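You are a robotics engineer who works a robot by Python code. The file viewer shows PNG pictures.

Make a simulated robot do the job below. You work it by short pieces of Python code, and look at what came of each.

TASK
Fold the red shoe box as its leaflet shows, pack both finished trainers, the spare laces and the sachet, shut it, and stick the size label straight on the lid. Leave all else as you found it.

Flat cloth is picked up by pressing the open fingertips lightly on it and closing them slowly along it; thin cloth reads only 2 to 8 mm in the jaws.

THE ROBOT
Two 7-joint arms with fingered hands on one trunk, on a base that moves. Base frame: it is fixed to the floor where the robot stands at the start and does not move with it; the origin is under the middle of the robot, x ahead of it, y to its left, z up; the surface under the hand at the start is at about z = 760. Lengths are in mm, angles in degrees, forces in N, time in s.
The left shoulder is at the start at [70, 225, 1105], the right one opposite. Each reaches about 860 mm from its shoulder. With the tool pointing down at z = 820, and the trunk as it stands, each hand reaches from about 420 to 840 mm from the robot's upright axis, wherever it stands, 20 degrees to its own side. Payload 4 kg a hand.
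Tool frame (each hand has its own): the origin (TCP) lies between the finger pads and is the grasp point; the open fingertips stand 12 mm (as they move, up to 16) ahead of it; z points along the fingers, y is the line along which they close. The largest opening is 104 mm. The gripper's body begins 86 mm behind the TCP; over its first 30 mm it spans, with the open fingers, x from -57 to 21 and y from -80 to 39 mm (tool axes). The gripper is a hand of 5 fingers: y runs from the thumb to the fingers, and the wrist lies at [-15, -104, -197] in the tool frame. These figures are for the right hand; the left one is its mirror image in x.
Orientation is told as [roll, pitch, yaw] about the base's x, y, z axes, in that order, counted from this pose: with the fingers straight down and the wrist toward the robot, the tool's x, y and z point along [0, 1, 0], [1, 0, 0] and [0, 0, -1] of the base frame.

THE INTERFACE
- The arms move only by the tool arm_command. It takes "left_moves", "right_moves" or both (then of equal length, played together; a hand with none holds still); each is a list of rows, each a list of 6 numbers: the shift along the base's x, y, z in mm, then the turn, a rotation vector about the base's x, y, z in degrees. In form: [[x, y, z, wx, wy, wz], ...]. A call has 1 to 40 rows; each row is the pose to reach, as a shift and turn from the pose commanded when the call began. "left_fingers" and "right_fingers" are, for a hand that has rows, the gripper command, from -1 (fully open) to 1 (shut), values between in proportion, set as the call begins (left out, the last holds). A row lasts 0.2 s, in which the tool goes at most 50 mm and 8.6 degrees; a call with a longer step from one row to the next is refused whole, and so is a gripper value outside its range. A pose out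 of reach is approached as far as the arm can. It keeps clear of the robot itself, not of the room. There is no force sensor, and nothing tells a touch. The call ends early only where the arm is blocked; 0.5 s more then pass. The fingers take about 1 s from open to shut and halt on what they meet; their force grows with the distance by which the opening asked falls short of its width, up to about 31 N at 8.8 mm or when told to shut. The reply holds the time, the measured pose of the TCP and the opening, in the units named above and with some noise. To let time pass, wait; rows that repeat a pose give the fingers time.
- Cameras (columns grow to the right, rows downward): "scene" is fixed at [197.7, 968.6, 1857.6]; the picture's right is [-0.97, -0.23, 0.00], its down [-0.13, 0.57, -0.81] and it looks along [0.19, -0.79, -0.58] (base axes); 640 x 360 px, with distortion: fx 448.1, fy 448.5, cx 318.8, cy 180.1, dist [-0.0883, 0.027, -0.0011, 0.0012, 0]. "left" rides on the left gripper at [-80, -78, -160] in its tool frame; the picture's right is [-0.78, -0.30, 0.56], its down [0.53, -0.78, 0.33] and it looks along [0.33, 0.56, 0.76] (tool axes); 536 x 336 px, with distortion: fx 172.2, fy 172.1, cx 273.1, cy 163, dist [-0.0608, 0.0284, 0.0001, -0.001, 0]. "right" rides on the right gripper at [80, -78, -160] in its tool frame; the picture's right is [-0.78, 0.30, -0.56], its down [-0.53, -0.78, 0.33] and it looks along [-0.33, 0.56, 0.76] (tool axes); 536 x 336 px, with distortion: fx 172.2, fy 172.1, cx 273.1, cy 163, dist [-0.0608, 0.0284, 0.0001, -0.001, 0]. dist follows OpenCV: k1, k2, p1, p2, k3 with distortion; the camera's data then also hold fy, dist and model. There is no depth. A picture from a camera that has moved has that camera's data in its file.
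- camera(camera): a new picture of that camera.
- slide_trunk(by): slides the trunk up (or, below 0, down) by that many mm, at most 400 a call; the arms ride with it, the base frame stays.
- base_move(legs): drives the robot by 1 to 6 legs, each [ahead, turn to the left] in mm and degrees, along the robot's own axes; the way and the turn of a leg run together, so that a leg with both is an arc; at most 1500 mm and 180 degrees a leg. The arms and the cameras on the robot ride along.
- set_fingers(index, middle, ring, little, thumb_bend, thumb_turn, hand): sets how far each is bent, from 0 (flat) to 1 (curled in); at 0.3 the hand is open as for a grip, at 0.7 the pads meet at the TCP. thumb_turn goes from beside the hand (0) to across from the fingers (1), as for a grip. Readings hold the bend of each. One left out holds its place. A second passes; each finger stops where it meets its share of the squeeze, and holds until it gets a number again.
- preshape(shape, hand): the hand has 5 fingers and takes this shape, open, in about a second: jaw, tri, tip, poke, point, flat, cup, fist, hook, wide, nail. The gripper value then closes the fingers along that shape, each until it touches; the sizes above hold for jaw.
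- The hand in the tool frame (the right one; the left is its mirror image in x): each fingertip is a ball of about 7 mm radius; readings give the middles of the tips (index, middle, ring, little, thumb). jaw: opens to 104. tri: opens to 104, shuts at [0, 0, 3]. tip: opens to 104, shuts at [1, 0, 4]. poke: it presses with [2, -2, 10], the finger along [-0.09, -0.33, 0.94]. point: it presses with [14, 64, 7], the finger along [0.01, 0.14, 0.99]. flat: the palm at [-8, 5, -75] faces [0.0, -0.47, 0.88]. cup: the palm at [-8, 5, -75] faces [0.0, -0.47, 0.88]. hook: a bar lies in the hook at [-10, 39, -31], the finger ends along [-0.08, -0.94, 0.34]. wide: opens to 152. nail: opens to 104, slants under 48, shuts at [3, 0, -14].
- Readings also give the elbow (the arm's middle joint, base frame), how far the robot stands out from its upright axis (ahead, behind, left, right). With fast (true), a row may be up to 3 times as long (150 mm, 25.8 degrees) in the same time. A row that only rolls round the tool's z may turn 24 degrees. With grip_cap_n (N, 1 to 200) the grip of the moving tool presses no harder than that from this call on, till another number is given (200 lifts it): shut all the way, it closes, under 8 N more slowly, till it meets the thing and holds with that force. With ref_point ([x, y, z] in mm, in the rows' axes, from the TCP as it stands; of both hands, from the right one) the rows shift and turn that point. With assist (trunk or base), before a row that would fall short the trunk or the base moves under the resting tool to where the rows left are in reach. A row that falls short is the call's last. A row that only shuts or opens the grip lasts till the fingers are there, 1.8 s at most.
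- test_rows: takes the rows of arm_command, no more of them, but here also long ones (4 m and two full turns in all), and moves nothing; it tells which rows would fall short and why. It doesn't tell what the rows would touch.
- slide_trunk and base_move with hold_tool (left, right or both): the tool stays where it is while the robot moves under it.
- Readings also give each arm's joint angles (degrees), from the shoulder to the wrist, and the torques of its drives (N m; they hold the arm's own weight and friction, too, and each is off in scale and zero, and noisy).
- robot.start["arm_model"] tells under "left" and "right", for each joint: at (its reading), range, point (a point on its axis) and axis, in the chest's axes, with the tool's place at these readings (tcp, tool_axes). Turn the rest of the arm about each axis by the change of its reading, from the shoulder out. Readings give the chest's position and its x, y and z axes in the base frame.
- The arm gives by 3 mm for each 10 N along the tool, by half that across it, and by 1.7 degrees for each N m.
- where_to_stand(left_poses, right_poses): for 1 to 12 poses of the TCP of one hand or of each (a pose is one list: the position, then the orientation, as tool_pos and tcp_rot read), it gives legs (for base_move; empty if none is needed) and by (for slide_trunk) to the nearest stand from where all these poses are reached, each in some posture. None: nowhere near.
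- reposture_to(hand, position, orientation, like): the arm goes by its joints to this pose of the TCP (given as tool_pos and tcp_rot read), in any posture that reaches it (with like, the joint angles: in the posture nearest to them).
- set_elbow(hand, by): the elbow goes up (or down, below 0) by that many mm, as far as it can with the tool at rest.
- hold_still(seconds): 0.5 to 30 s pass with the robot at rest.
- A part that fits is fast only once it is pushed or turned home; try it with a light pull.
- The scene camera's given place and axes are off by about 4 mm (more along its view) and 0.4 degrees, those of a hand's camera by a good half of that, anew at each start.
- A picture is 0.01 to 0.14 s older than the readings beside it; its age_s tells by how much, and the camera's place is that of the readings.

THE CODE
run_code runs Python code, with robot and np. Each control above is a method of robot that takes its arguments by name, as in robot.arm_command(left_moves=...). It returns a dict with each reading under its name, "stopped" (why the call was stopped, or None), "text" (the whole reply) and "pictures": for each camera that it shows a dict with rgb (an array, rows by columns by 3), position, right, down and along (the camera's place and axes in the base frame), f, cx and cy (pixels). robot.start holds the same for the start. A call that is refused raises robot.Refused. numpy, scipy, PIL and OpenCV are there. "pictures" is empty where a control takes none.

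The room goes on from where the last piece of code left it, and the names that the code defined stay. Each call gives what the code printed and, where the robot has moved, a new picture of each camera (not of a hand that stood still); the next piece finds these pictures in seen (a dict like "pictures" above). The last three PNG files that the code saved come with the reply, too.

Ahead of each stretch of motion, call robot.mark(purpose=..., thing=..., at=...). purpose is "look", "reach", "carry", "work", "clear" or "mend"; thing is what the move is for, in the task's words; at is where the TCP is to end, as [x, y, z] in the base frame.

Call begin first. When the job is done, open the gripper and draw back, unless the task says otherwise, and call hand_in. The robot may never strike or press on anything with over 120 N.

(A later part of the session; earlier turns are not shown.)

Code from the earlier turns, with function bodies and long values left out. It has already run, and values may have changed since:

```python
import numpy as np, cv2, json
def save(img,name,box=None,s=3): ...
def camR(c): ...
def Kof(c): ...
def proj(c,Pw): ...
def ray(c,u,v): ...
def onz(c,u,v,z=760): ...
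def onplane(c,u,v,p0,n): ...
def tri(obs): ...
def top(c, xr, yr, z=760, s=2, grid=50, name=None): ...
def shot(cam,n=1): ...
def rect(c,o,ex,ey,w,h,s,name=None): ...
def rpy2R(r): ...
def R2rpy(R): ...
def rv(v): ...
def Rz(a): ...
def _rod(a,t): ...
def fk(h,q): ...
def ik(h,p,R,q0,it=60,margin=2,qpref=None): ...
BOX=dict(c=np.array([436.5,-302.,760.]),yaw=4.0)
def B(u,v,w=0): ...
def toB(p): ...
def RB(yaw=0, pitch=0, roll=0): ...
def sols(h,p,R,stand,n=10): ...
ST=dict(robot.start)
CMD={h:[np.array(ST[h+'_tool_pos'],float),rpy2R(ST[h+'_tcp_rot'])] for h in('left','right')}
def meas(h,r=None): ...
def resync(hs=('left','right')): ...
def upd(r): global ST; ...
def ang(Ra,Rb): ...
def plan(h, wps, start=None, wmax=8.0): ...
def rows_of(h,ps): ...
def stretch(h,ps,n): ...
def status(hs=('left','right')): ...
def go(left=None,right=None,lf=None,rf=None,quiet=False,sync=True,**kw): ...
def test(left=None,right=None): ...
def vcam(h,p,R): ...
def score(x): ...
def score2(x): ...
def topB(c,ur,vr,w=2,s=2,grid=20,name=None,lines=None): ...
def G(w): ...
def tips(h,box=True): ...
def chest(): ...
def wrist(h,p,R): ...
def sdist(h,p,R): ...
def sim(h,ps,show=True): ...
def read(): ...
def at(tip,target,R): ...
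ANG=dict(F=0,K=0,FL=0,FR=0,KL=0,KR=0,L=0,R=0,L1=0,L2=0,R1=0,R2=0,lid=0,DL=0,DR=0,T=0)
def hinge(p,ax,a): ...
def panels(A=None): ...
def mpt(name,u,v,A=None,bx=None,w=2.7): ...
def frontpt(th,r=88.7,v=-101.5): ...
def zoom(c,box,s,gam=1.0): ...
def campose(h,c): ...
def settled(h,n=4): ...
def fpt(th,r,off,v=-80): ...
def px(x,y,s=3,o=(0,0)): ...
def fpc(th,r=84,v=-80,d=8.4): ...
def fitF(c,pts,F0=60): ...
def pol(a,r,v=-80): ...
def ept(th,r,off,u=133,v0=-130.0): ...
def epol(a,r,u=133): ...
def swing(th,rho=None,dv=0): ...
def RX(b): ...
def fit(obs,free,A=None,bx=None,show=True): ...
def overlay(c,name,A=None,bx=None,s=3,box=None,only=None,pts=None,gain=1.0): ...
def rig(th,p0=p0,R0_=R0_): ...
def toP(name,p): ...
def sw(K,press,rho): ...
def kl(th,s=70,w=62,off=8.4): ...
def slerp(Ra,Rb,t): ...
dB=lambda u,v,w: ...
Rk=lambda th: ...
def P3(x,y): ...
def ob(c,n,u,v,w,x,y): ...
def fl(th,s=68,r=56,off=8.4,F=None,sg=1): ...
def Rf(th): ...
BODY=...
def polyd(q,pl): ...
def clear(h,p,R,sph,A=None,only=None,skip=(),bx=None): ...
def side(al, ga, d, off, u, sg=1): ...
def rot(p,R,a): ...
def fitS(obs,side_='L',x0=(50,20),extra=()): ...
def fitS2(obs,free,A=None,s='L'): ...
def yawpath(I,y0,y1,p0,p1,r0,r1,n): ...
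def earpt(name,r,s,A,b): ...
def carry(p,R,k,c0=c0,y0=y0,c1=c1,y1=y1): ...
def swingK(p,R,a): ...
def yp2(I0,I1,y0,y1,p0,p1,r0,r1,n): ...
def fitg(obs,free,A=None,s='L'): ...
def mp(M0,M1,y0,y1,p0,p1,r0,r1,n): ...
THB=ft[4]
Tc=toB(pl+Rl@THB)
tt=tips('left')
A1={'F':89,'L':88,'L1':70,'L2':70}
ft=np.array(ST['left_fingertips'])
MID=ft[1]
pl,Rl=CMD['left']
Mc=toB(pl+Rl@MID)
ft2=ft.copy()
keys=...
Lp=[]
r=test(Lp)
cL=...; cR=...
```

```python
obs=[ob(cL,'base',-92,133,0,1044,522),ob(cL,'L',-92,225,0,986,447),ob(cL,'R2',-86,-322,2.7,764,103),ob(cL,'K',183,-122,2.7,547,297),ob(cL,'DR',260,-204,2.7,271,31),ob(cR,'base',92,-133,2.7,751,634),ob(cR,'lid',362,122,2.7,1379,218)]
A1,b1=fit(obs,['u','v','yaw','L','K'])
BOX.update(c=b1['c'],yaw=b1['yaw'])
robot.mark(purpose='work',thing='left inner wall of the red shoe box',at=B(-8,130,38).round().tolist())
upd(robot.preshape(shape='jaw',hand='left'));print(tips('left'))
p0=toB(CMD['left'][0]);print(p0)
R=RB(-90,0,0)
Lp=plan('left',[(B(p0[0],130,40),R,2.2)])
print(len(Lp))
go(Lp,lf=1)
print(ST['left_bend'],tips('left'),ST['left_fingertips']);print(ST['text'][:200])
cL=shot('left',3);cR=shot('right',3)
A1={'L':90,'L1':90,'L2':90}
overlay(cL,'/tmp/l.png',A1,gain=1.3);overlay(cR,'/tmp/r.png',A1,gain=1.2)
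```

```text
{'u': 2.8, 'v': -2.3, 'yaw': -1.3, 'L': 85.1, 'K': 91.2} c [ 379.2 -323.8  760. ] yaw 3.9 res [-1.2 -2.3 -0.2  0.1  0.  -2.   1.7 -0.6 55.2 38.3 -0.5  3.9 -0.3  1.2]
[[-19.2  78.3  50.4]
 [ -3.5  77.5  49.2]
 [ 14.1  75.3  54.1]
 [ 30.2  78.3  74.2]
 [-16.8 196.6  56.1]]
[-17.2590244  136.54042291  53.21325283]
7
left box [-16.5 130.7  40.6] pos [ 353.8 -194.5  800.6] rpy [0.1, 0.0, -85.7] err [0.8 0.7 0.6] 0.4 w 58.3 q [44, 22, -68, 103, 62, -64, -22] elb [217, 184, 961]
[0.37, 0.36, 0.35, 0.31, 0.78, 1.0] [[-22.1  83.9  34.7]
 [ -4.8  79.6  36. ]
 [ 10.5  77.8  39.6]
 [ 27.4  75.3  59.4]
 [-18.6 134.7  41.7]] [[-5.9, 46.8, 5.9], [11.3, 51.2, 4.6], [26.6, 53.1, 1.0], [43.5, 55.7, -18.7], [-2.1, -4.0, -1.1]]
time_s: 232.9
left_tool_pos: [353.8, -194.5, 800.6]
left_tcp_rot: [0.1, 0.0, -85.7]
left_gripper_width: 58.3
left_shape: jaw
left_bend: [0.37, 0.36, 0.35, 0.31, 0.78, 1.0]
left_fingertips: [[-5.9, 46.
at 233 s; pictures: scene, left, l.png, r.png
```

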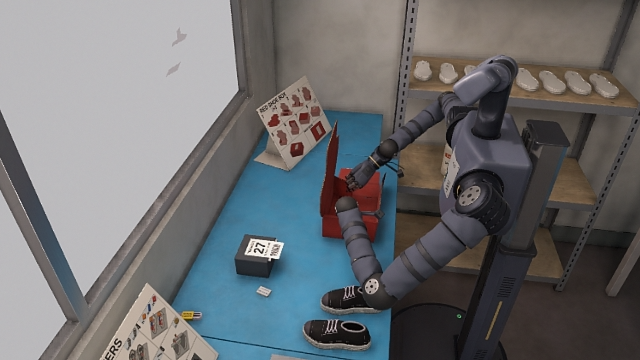

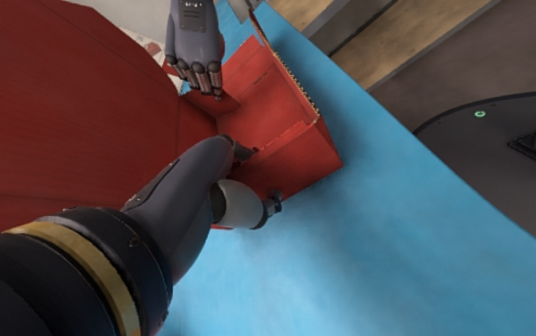

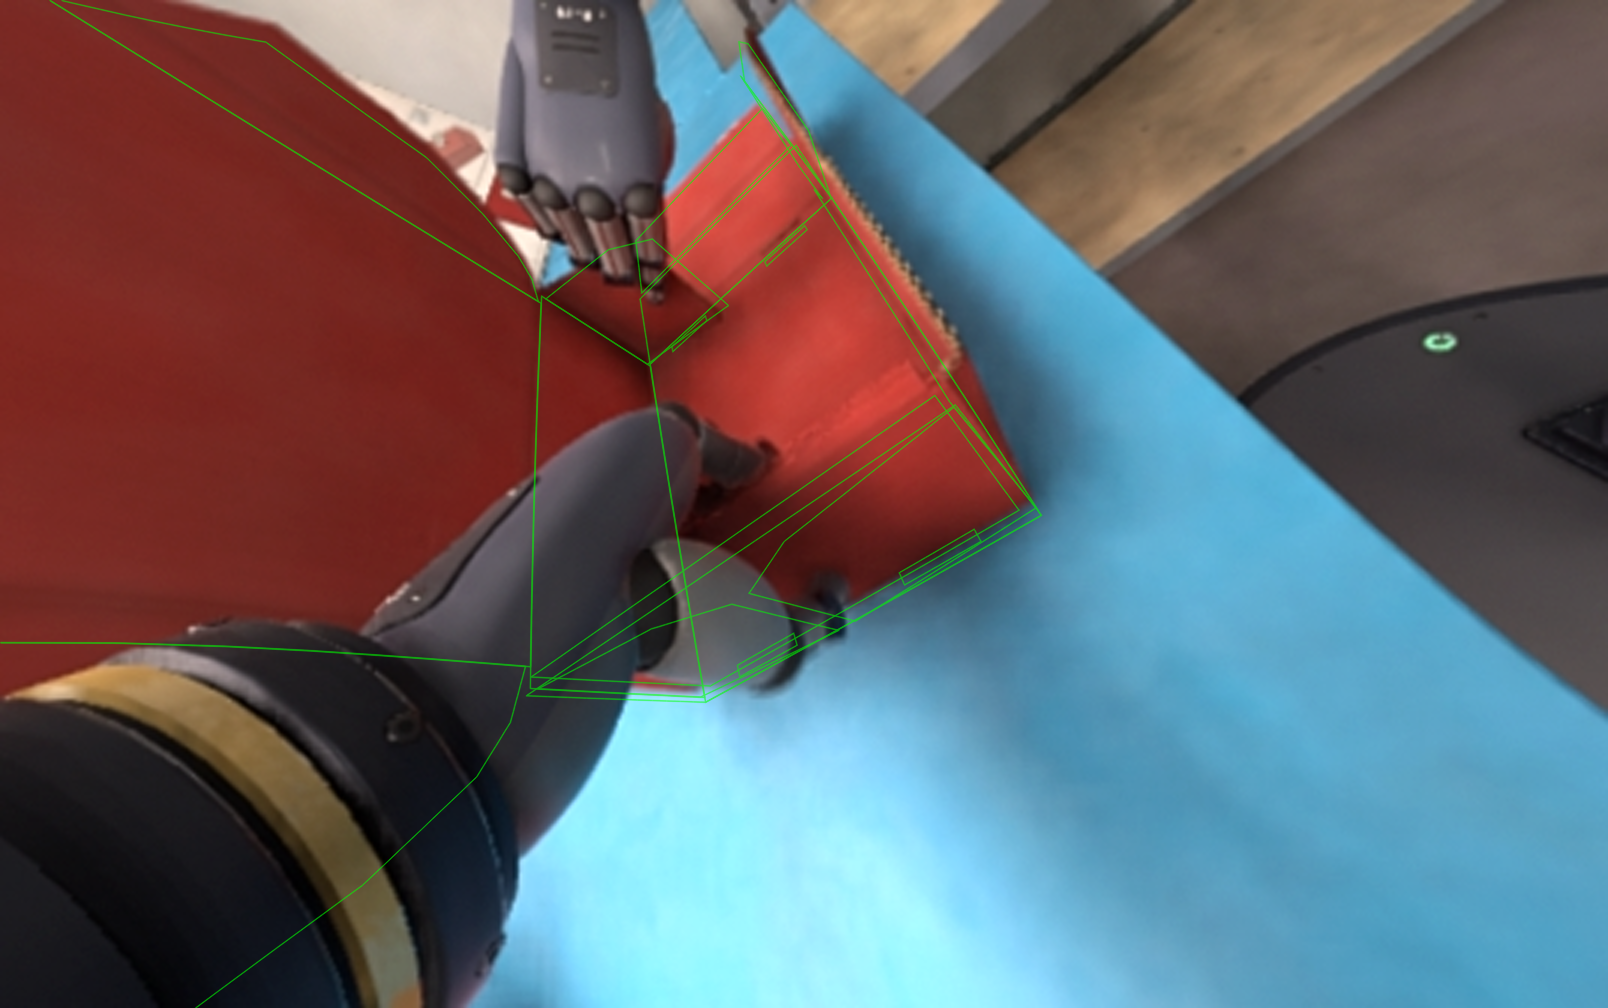

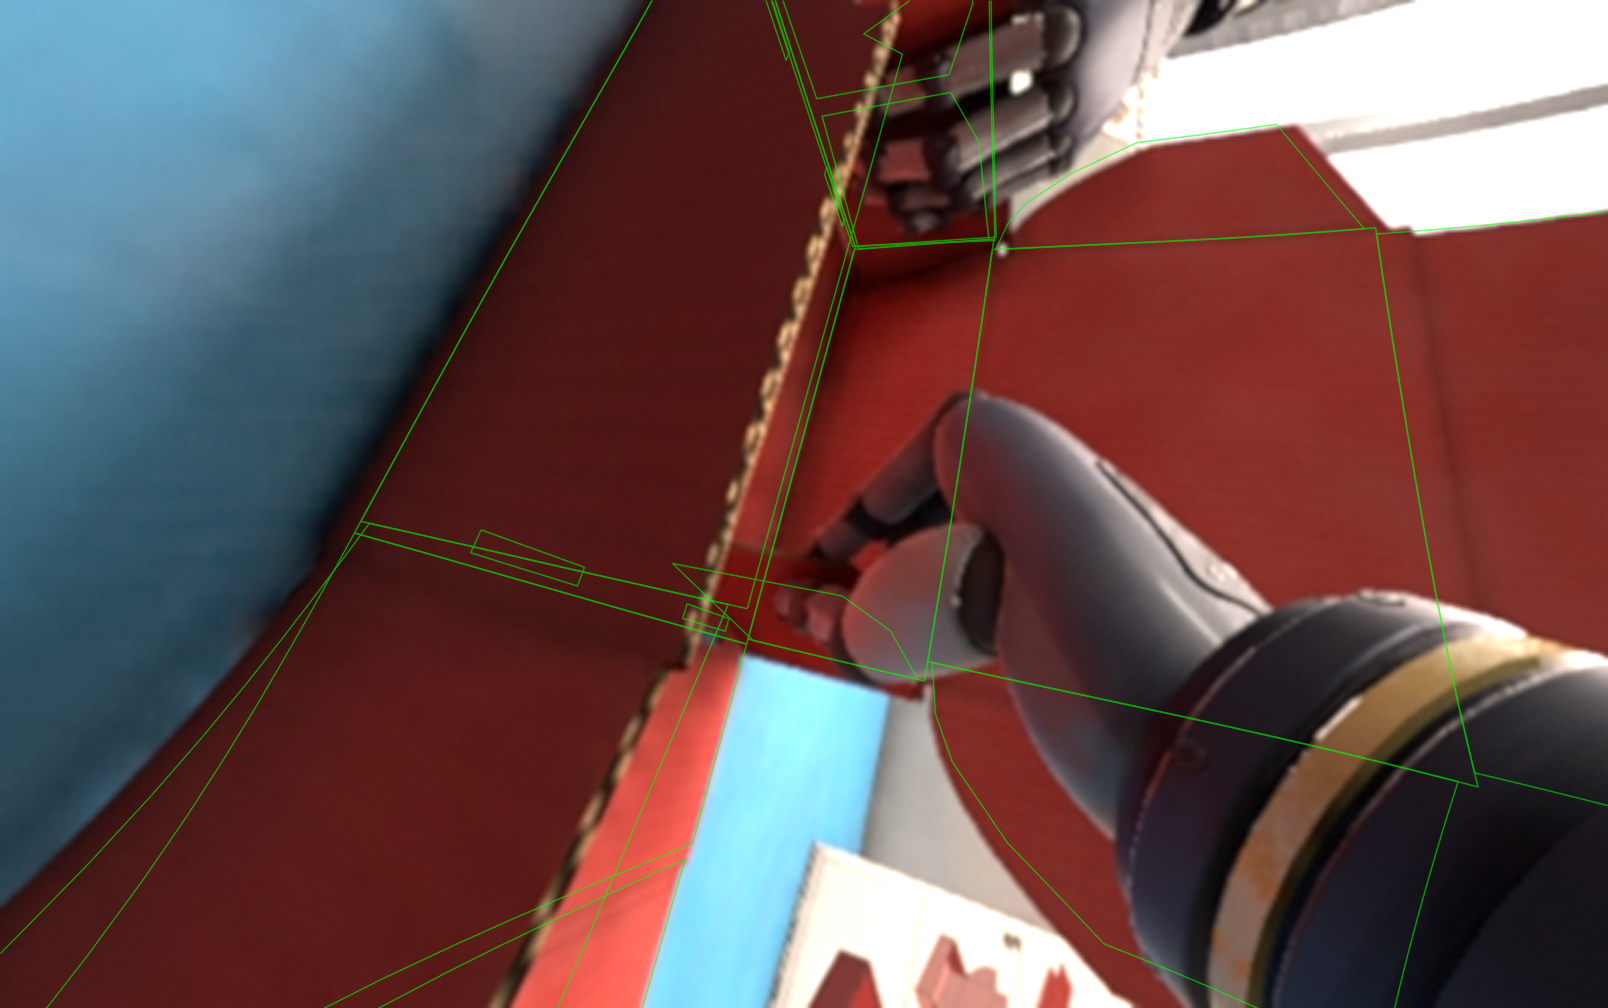

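```python
cL=shot('left',8);cR=shot('right',8);cS=shot('scene',8)
save(zoom(cL,(225,90,365,240),8,0.7),'/tmp/z1.png',None,1)
save(zoom(cR,(250,0,390,120),8,0.5),'/tmp/z2.png',None,1)
save(zoom(cS,(305,160,405,250),12,0.6),'/tmp/z3.png',None,1)
status()
```

```text
left box [-16.5 130.7  40.6] pos [ 353.8 -194.5  800.6] rpy [0.1, 0.0, -85.7] err [0.8 0.7 0.6] 0.4 w 58.3 q [44, 22, -68, 103, 62, -64, -22] elb [217, 184, 961]
right box [  22.5 -109.    55. ] pos [ 409.1 -431.   815. ] rpy [-40.1, 0.8, 77.6] err [1.  1.2 0.9] 0.3 w 0.0 q [-2, 78, -34, 124, 30, -19, -22] elb [72, -704, 1096]
at 233 s; pictures: z1.png, z2.png, z3.png
```

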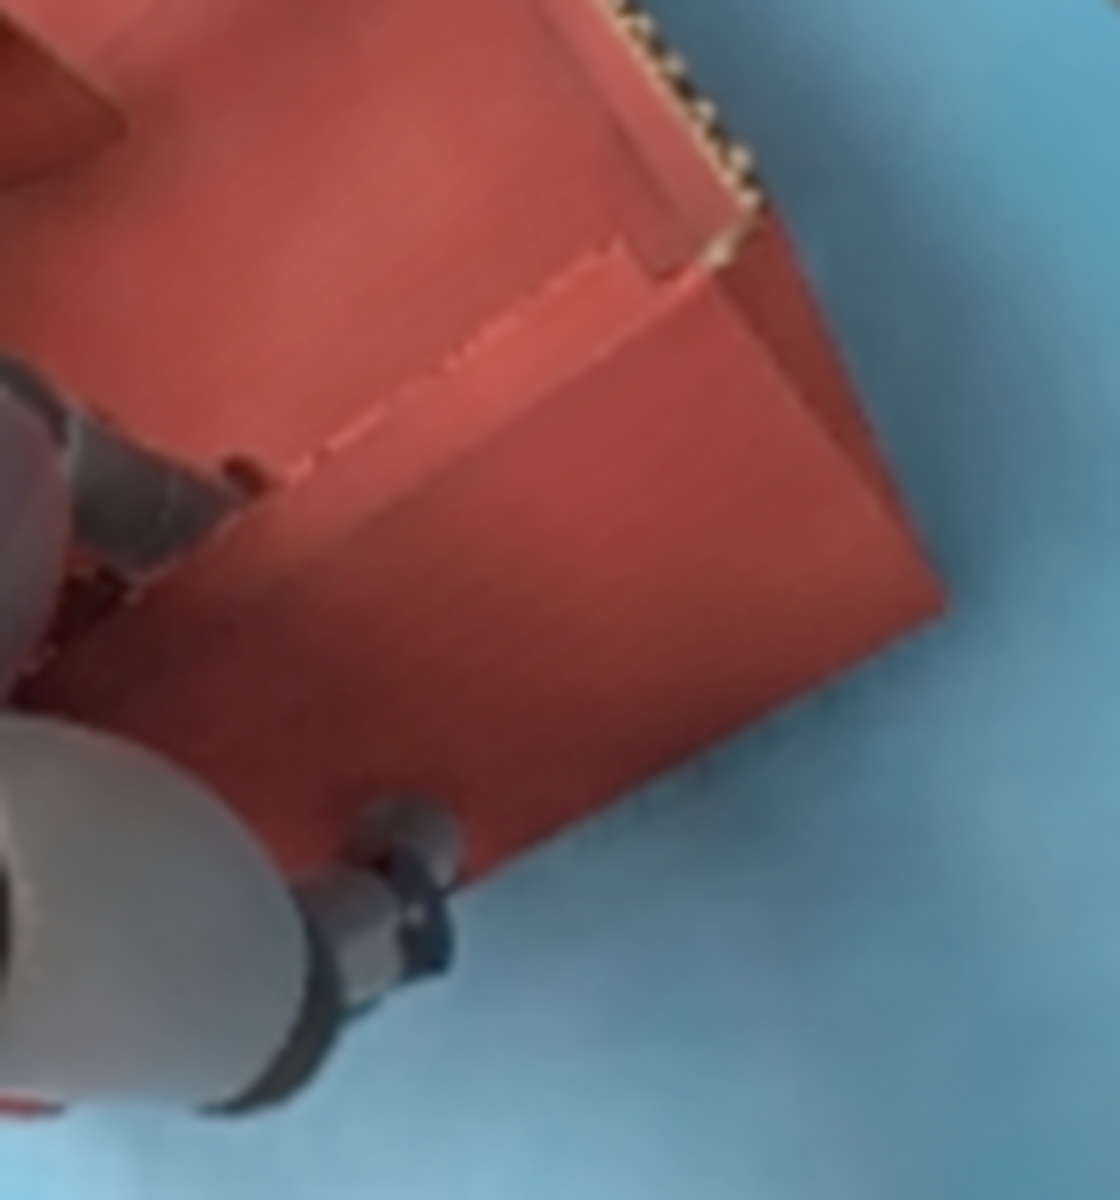

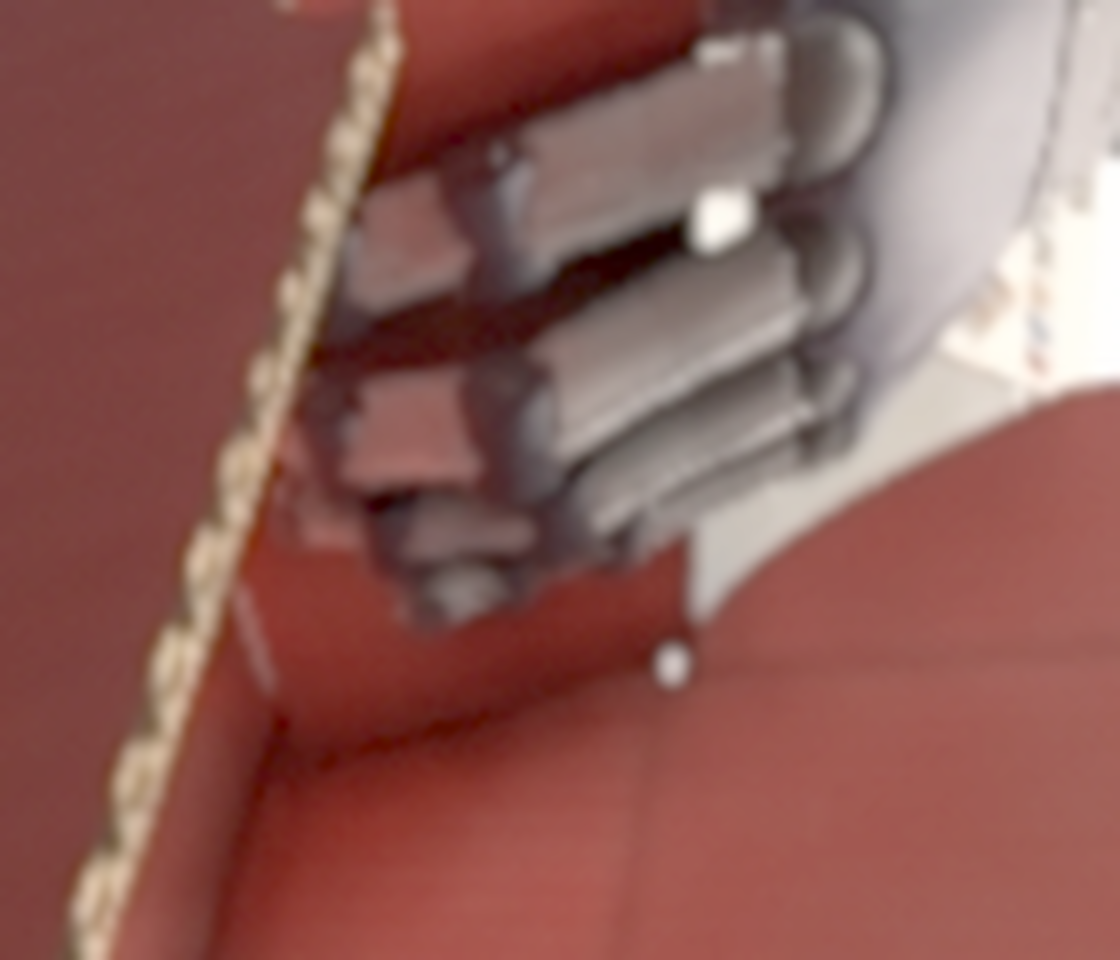

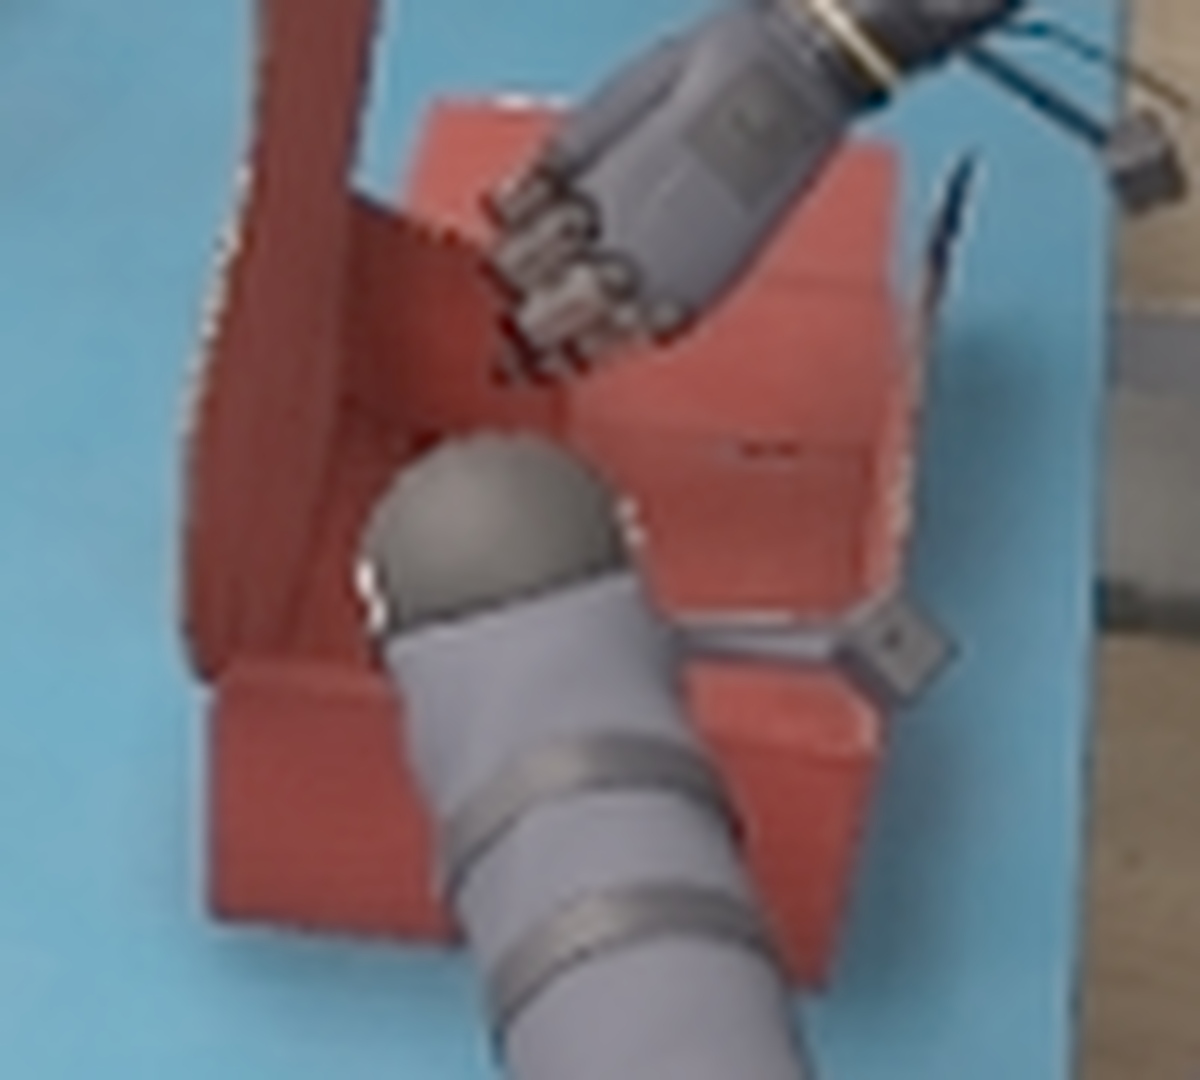

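```python
def Z(x,y,x0,y0,s): return (x0+(x+.5)/s-.5,y0+(y+.5)/s-.5)
obs=[(cL,'base',-92,134,0)+Z(948,603,225,90,8),(cL,'L',-92,225,0)+Z(705,280,225,90,8),(cL,'F',-183,131,0)+Z(765,203,225,90,8),
ob(cL,'R2',-86,-322,2.7,762,104),ob(cL,'K',183,-122,2.7,541,287),ob(cL,'DR',260,-204,2.7,276,23),ob(cL,'base',92,134,0,700,694),
ob(cR,'base',92,-133,2.7,742,655),ob(cR,'lid',362,122,2.7,1412,229),ob(cR,'F',-183,-130.5,1.4,686,667),(cR,'K',183,126,2.7)+Z(672,663,250,0,8),(cR,'L2',67,323.5,1.4)+Z(273,692,250,0,8),(cR,'L2',30,323.5,1.4)+Z(238,590,250,0,8)]
obs[5]=ob(cL,'DR',260,-204,2.7,276,23)
del obs[5]
A1,b1=fit(obs,['u','v','w','yaw','rx','ry','F','K','L','L2'],{'L1':90,'L2':55,'L':90})
overlay(cL,'/tmp/l.png',A1,b1,gain=1.3);overlay(cR,'/tmp/r.png',A1,b1,gain=1.5)
```

```text
{'u': -0.9, 'v': -6.4, 'w': 3.6, 'yaw': -0.1, 'rx': 1.5, 'ry': -0.2, 'F': 85.5, 'K': 91.7, 'L': 88.1, 'L2': 69.7} c [ 378.7 -330.2  763.6] yaw 3.8 res [ 0.7  0.9  0.5  0.7  0.1 -1.4  0.7  1.4  1.1  1.1 -1.5 -1.3  0.9  0.7
  0.7  0.6  0.7 -0.2  0.5  0.2 -1.1  2.6 -2.9 -1.8]
at 233 s; pictures: l.png, r.png
```

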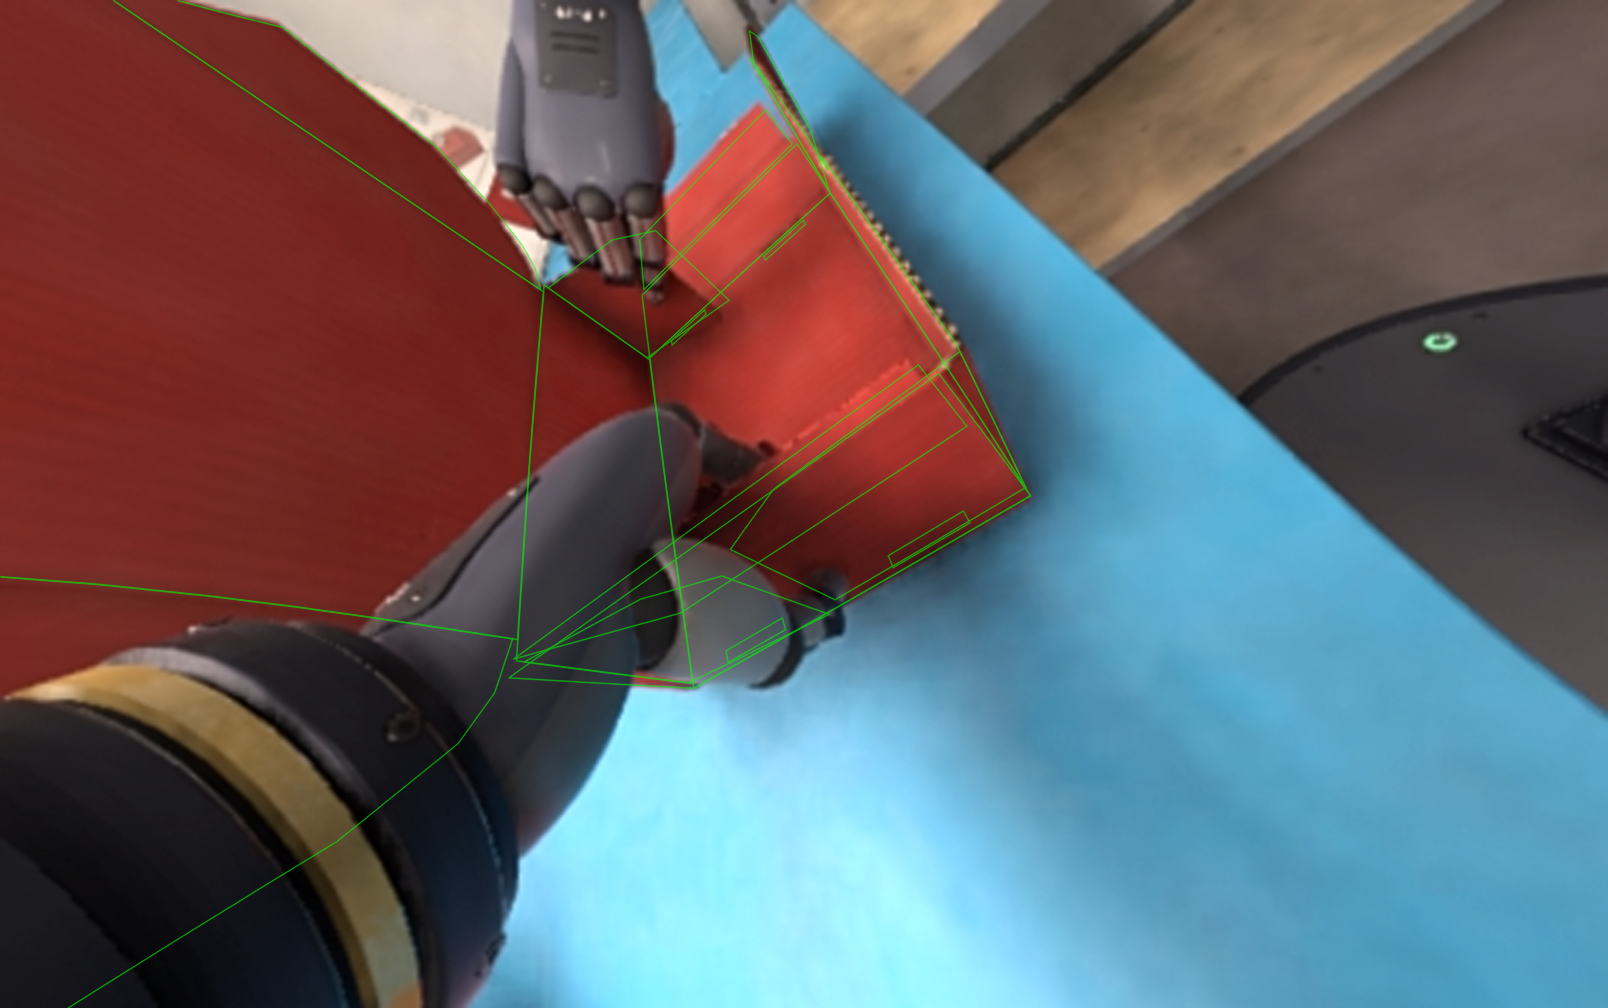

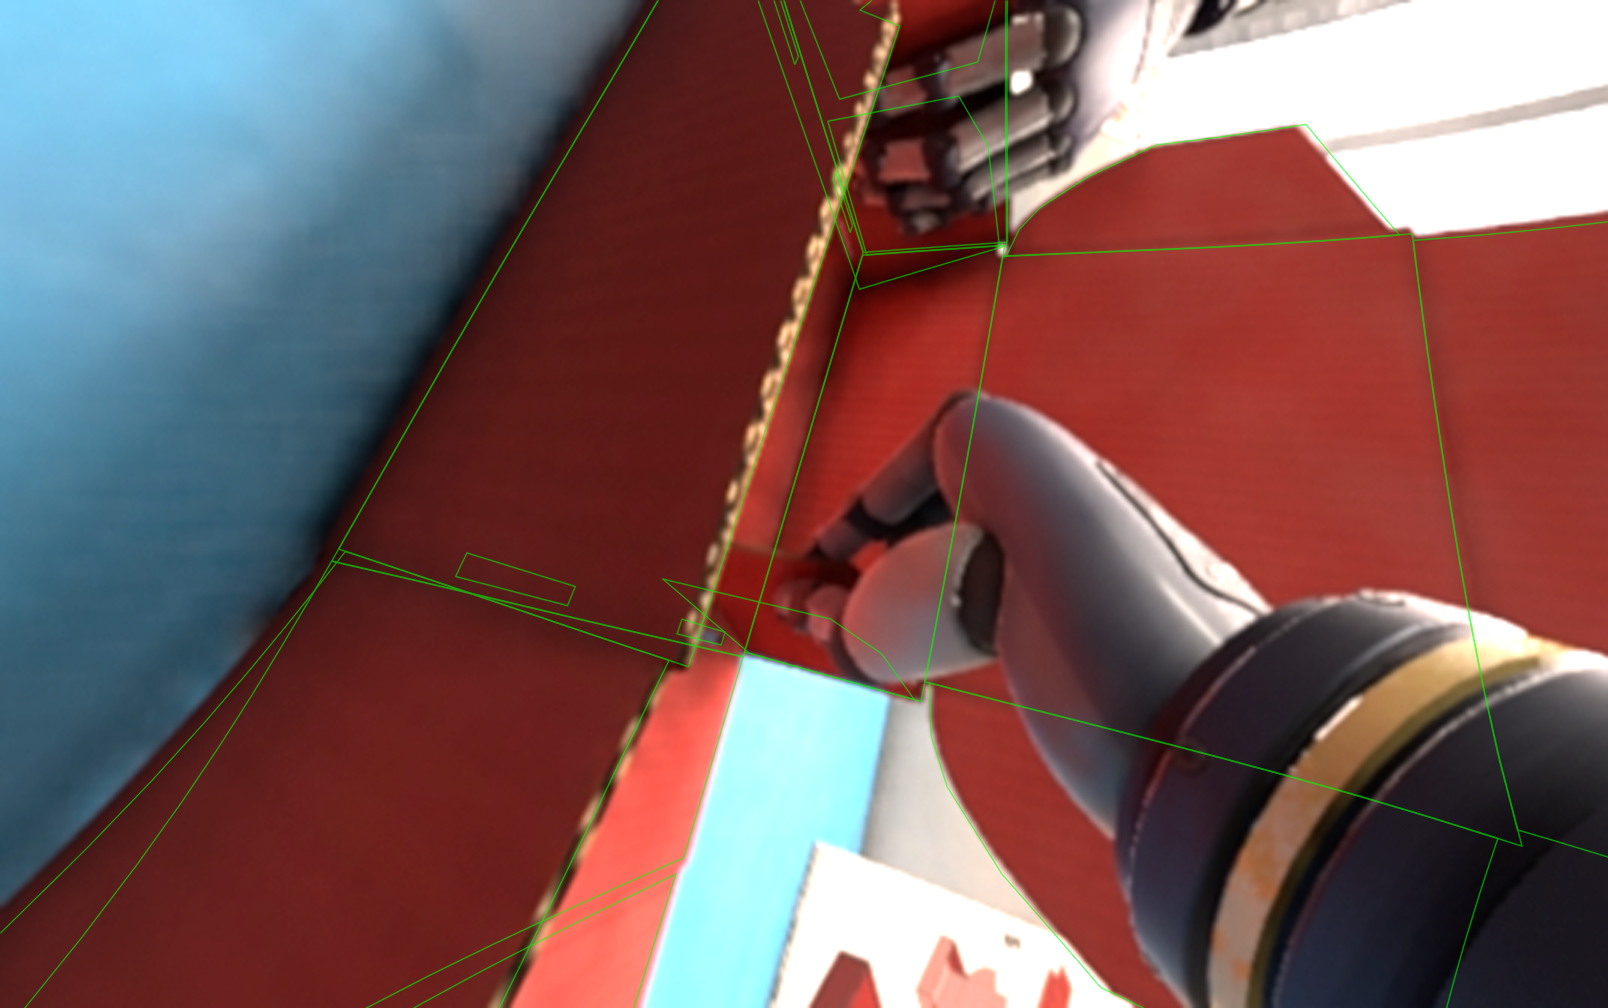

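```python
robot.mark(purpose='work',thing='left inner wall of the red shoe box',at=(CMD['left'][0]+dB(0,6,-9)).round().tolist())
go(plan('left',[(CMD['left'][0]+dB(0,6,-9),None,3)]),lf=1,quiet=True);print(ST['left_gripper_width'],ST['left_fingertips'])
go([tuple(CMD['left'])],lf=1,grip_cap_n=30)
print(ST['left_bend'],tips('left'),ST['left_fingertips']);print(ST['text'][:100],[l for l in ST['text'].split('\n') if 'click' in l or 'sound' in l])
cL=shot('left',3);cR=shot('right',3)
A1={'L':90,'L1':90,'L2':90,'F':86}
overlay(cL,'/tmp/l.png',A1,gain=1.3);overlay(cR,'/tmp/r.png',A1,gain=1.5)
```

```text
25.0 [[-5.9, 33.4, 4.5], [11.4, 35.0, 3.5], [27.1, 35.0, -0.3], [42.8, 48.8, -15.2], [-1.2, 8.0, 0.2]]
left box [-17.7 136.1  33.7] pos [ 352.2 -189.2  793.7] rpy [0.1, 0.0, -86.3] err [-0.5  0.1  2.7] 0.2 w 16.0 q [44, 23, -68, 103, 63, -64, -24] elb [213, 190, 958]
[0.54, 0.53, 0.52, 0.39, 0.71, 1.0] [[-23.7 107.2  29.7]
 [ -7.1 106.6  30.4]
 [  9.3 104.9  33.1]
 [ 24.6  85.5  49.3]
 [-19.2 127.   33.6]] [[-5.9, 28.9, 4.0], [10.7, 29.5, 3.3], [27.1, 31.1, 0.6], [42.5, 50.4, -15.5], [-1.5, 9.1, 0.1]]
time_s: 235.8
left_tool_pos: [352.2, -189.2, 793.7]
left_tcp_rot: [0.1, 0.0, -86.3]
left_gripper_wid []
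at 236 s; pictures: scene, left, l.png, r.png
```

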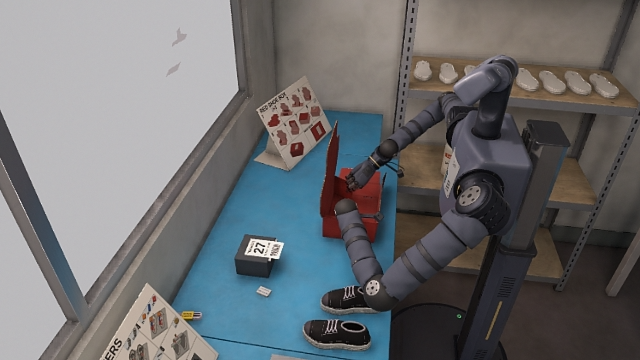

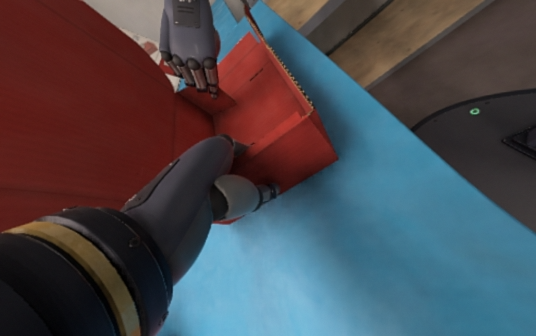

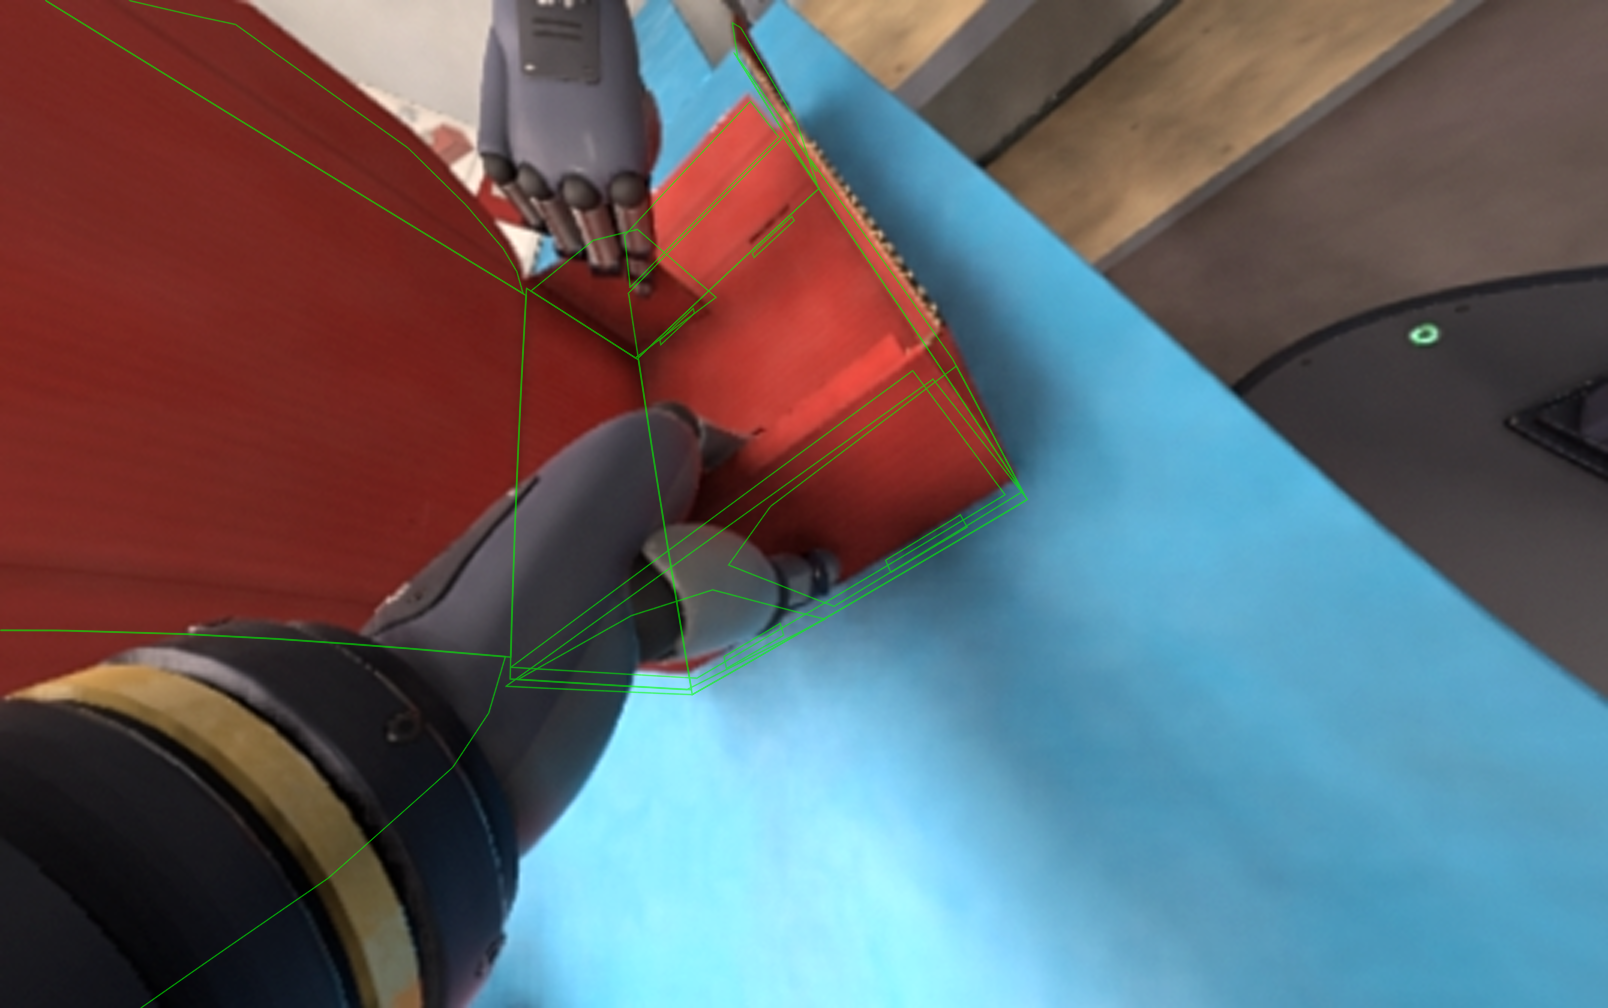

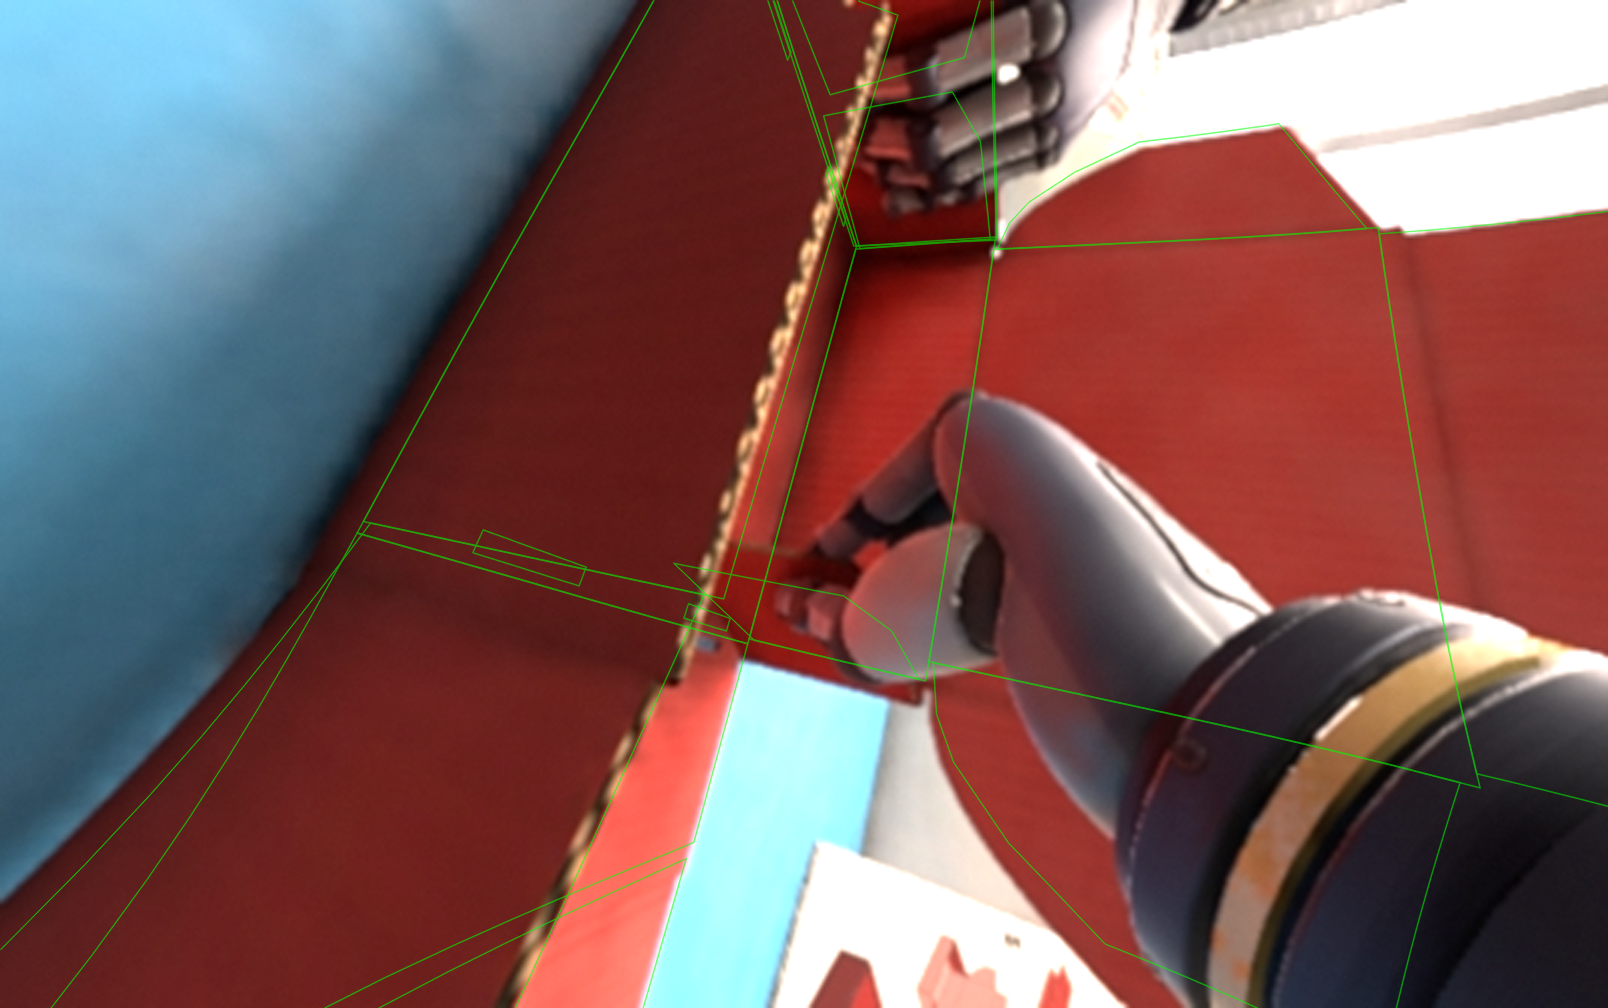

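```python
print(ST['text']);print([k for k in ST if k not in ('text','arm_model')])
cL=shot('left',8);cR=shot('right',8);cS=shot('scene',8)
save(zoom(cL,(225,90,365,240),8,0.7),'/tmp/z1.png',None,1)
save(zoom(cR,(250,0,390,120),8,0.5),'/tmp/z2.png',None,1)
save(zoom(cS,(305,160,405,250),12,0.6),'/tmp/z3.png',None,1)
```

```text
time_s: 235.8
left_tool_pos: [352.2, -189.2, 793.7]
left_tcp_rot: [0.1, 0.0, -86.3]
left_gripper_width: 16.0
left_shape: jaw
left_bend: [0.54, 0.53, 0.52, 0.39, 0.71, 1.0]
left_fingertips: [[-5.9, 28.9, 4.0], [10.7, 29.5, 3.3], [27.1, 31.1, 0.6], [42.5, 50.4, -15.5], [-1.5, 9.1, 0.1]]
left_joint angles: [43.7, 22.8, -68.3, 102.9, 63.1, -64.1, -24.0]
left_joint torques: [10.95, -2.28, 5.51, 3.61, 0.2, 1.76, 0.13]
left_elbow: [213.0, 190.2, 958.3]
right_tool_pos: [409.8, -430.2, 814.3]
right_tcp_rot: [-40.1, 0.9, 77.5]
right_gripper_width: 0.0
right_shape: tip
right_bend: [0.7, 1.0, 1.0, 1.0, 0.69, 1.0]
right_fingertips: [[1.6, 3.0, 4.2], [-8.7, -3.0, -57.4], [-25.3, -4.5, -64.5], [-36.9, -5.2, -70.9], [2.6, -8.0, 2.5]]
right_joint angles: [-2.4, 77.7, -34.0, 123.9, 30.1, -19.6, -22.2]
right_joint torques: [3.68, 8.05, 5.99, 3.55, 0.34, 0.85, 0.12]
right_elbow: [72.2, -703.7, 1095.7]
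left joints allow a turn about the tool's z of: [170.0, -120.0]
trunk travel left (down, up): [-675.0, 265.0]
robot x, y, heading: [-55.1, -168.0, 4.1]
stands out: [465.0, 270.0, 405.0, 619.0]
chest position: [-51.9, -166.5, 1180.3]
chest axes: [[0.9975, 0.0712, 0.0005], [-0.0712, 0.9975, -0.0004], [-0.0005, 0.0004, 1.0]]
['stopped', 'time_s', 'left_tool_pos', 'left_tcp_rot', 'left_gripper_width', 'left_shape', 'left_bend', 'left_fingertips', 'left_joint angles', 'left_joint torques', 'left_elbow', 'right_tool_pos', 'right_tcp_rot', 'right_gripper_width', 'right_shape', 'right_bend', 'right_fingertips', 'right_joint angles', 'right_joint torques', 'right_elbow', 'trunk travel left (down, up)', 'robot x, y, heading', 'stands out', 'chest position', 'chest axes', 'pictures', "right joints allow a turn about the tool's z of", "left joints allow a turn about the tool's z of", 'taken']
at 236 s; pictures: z1.png, z2.png, z3.png
```

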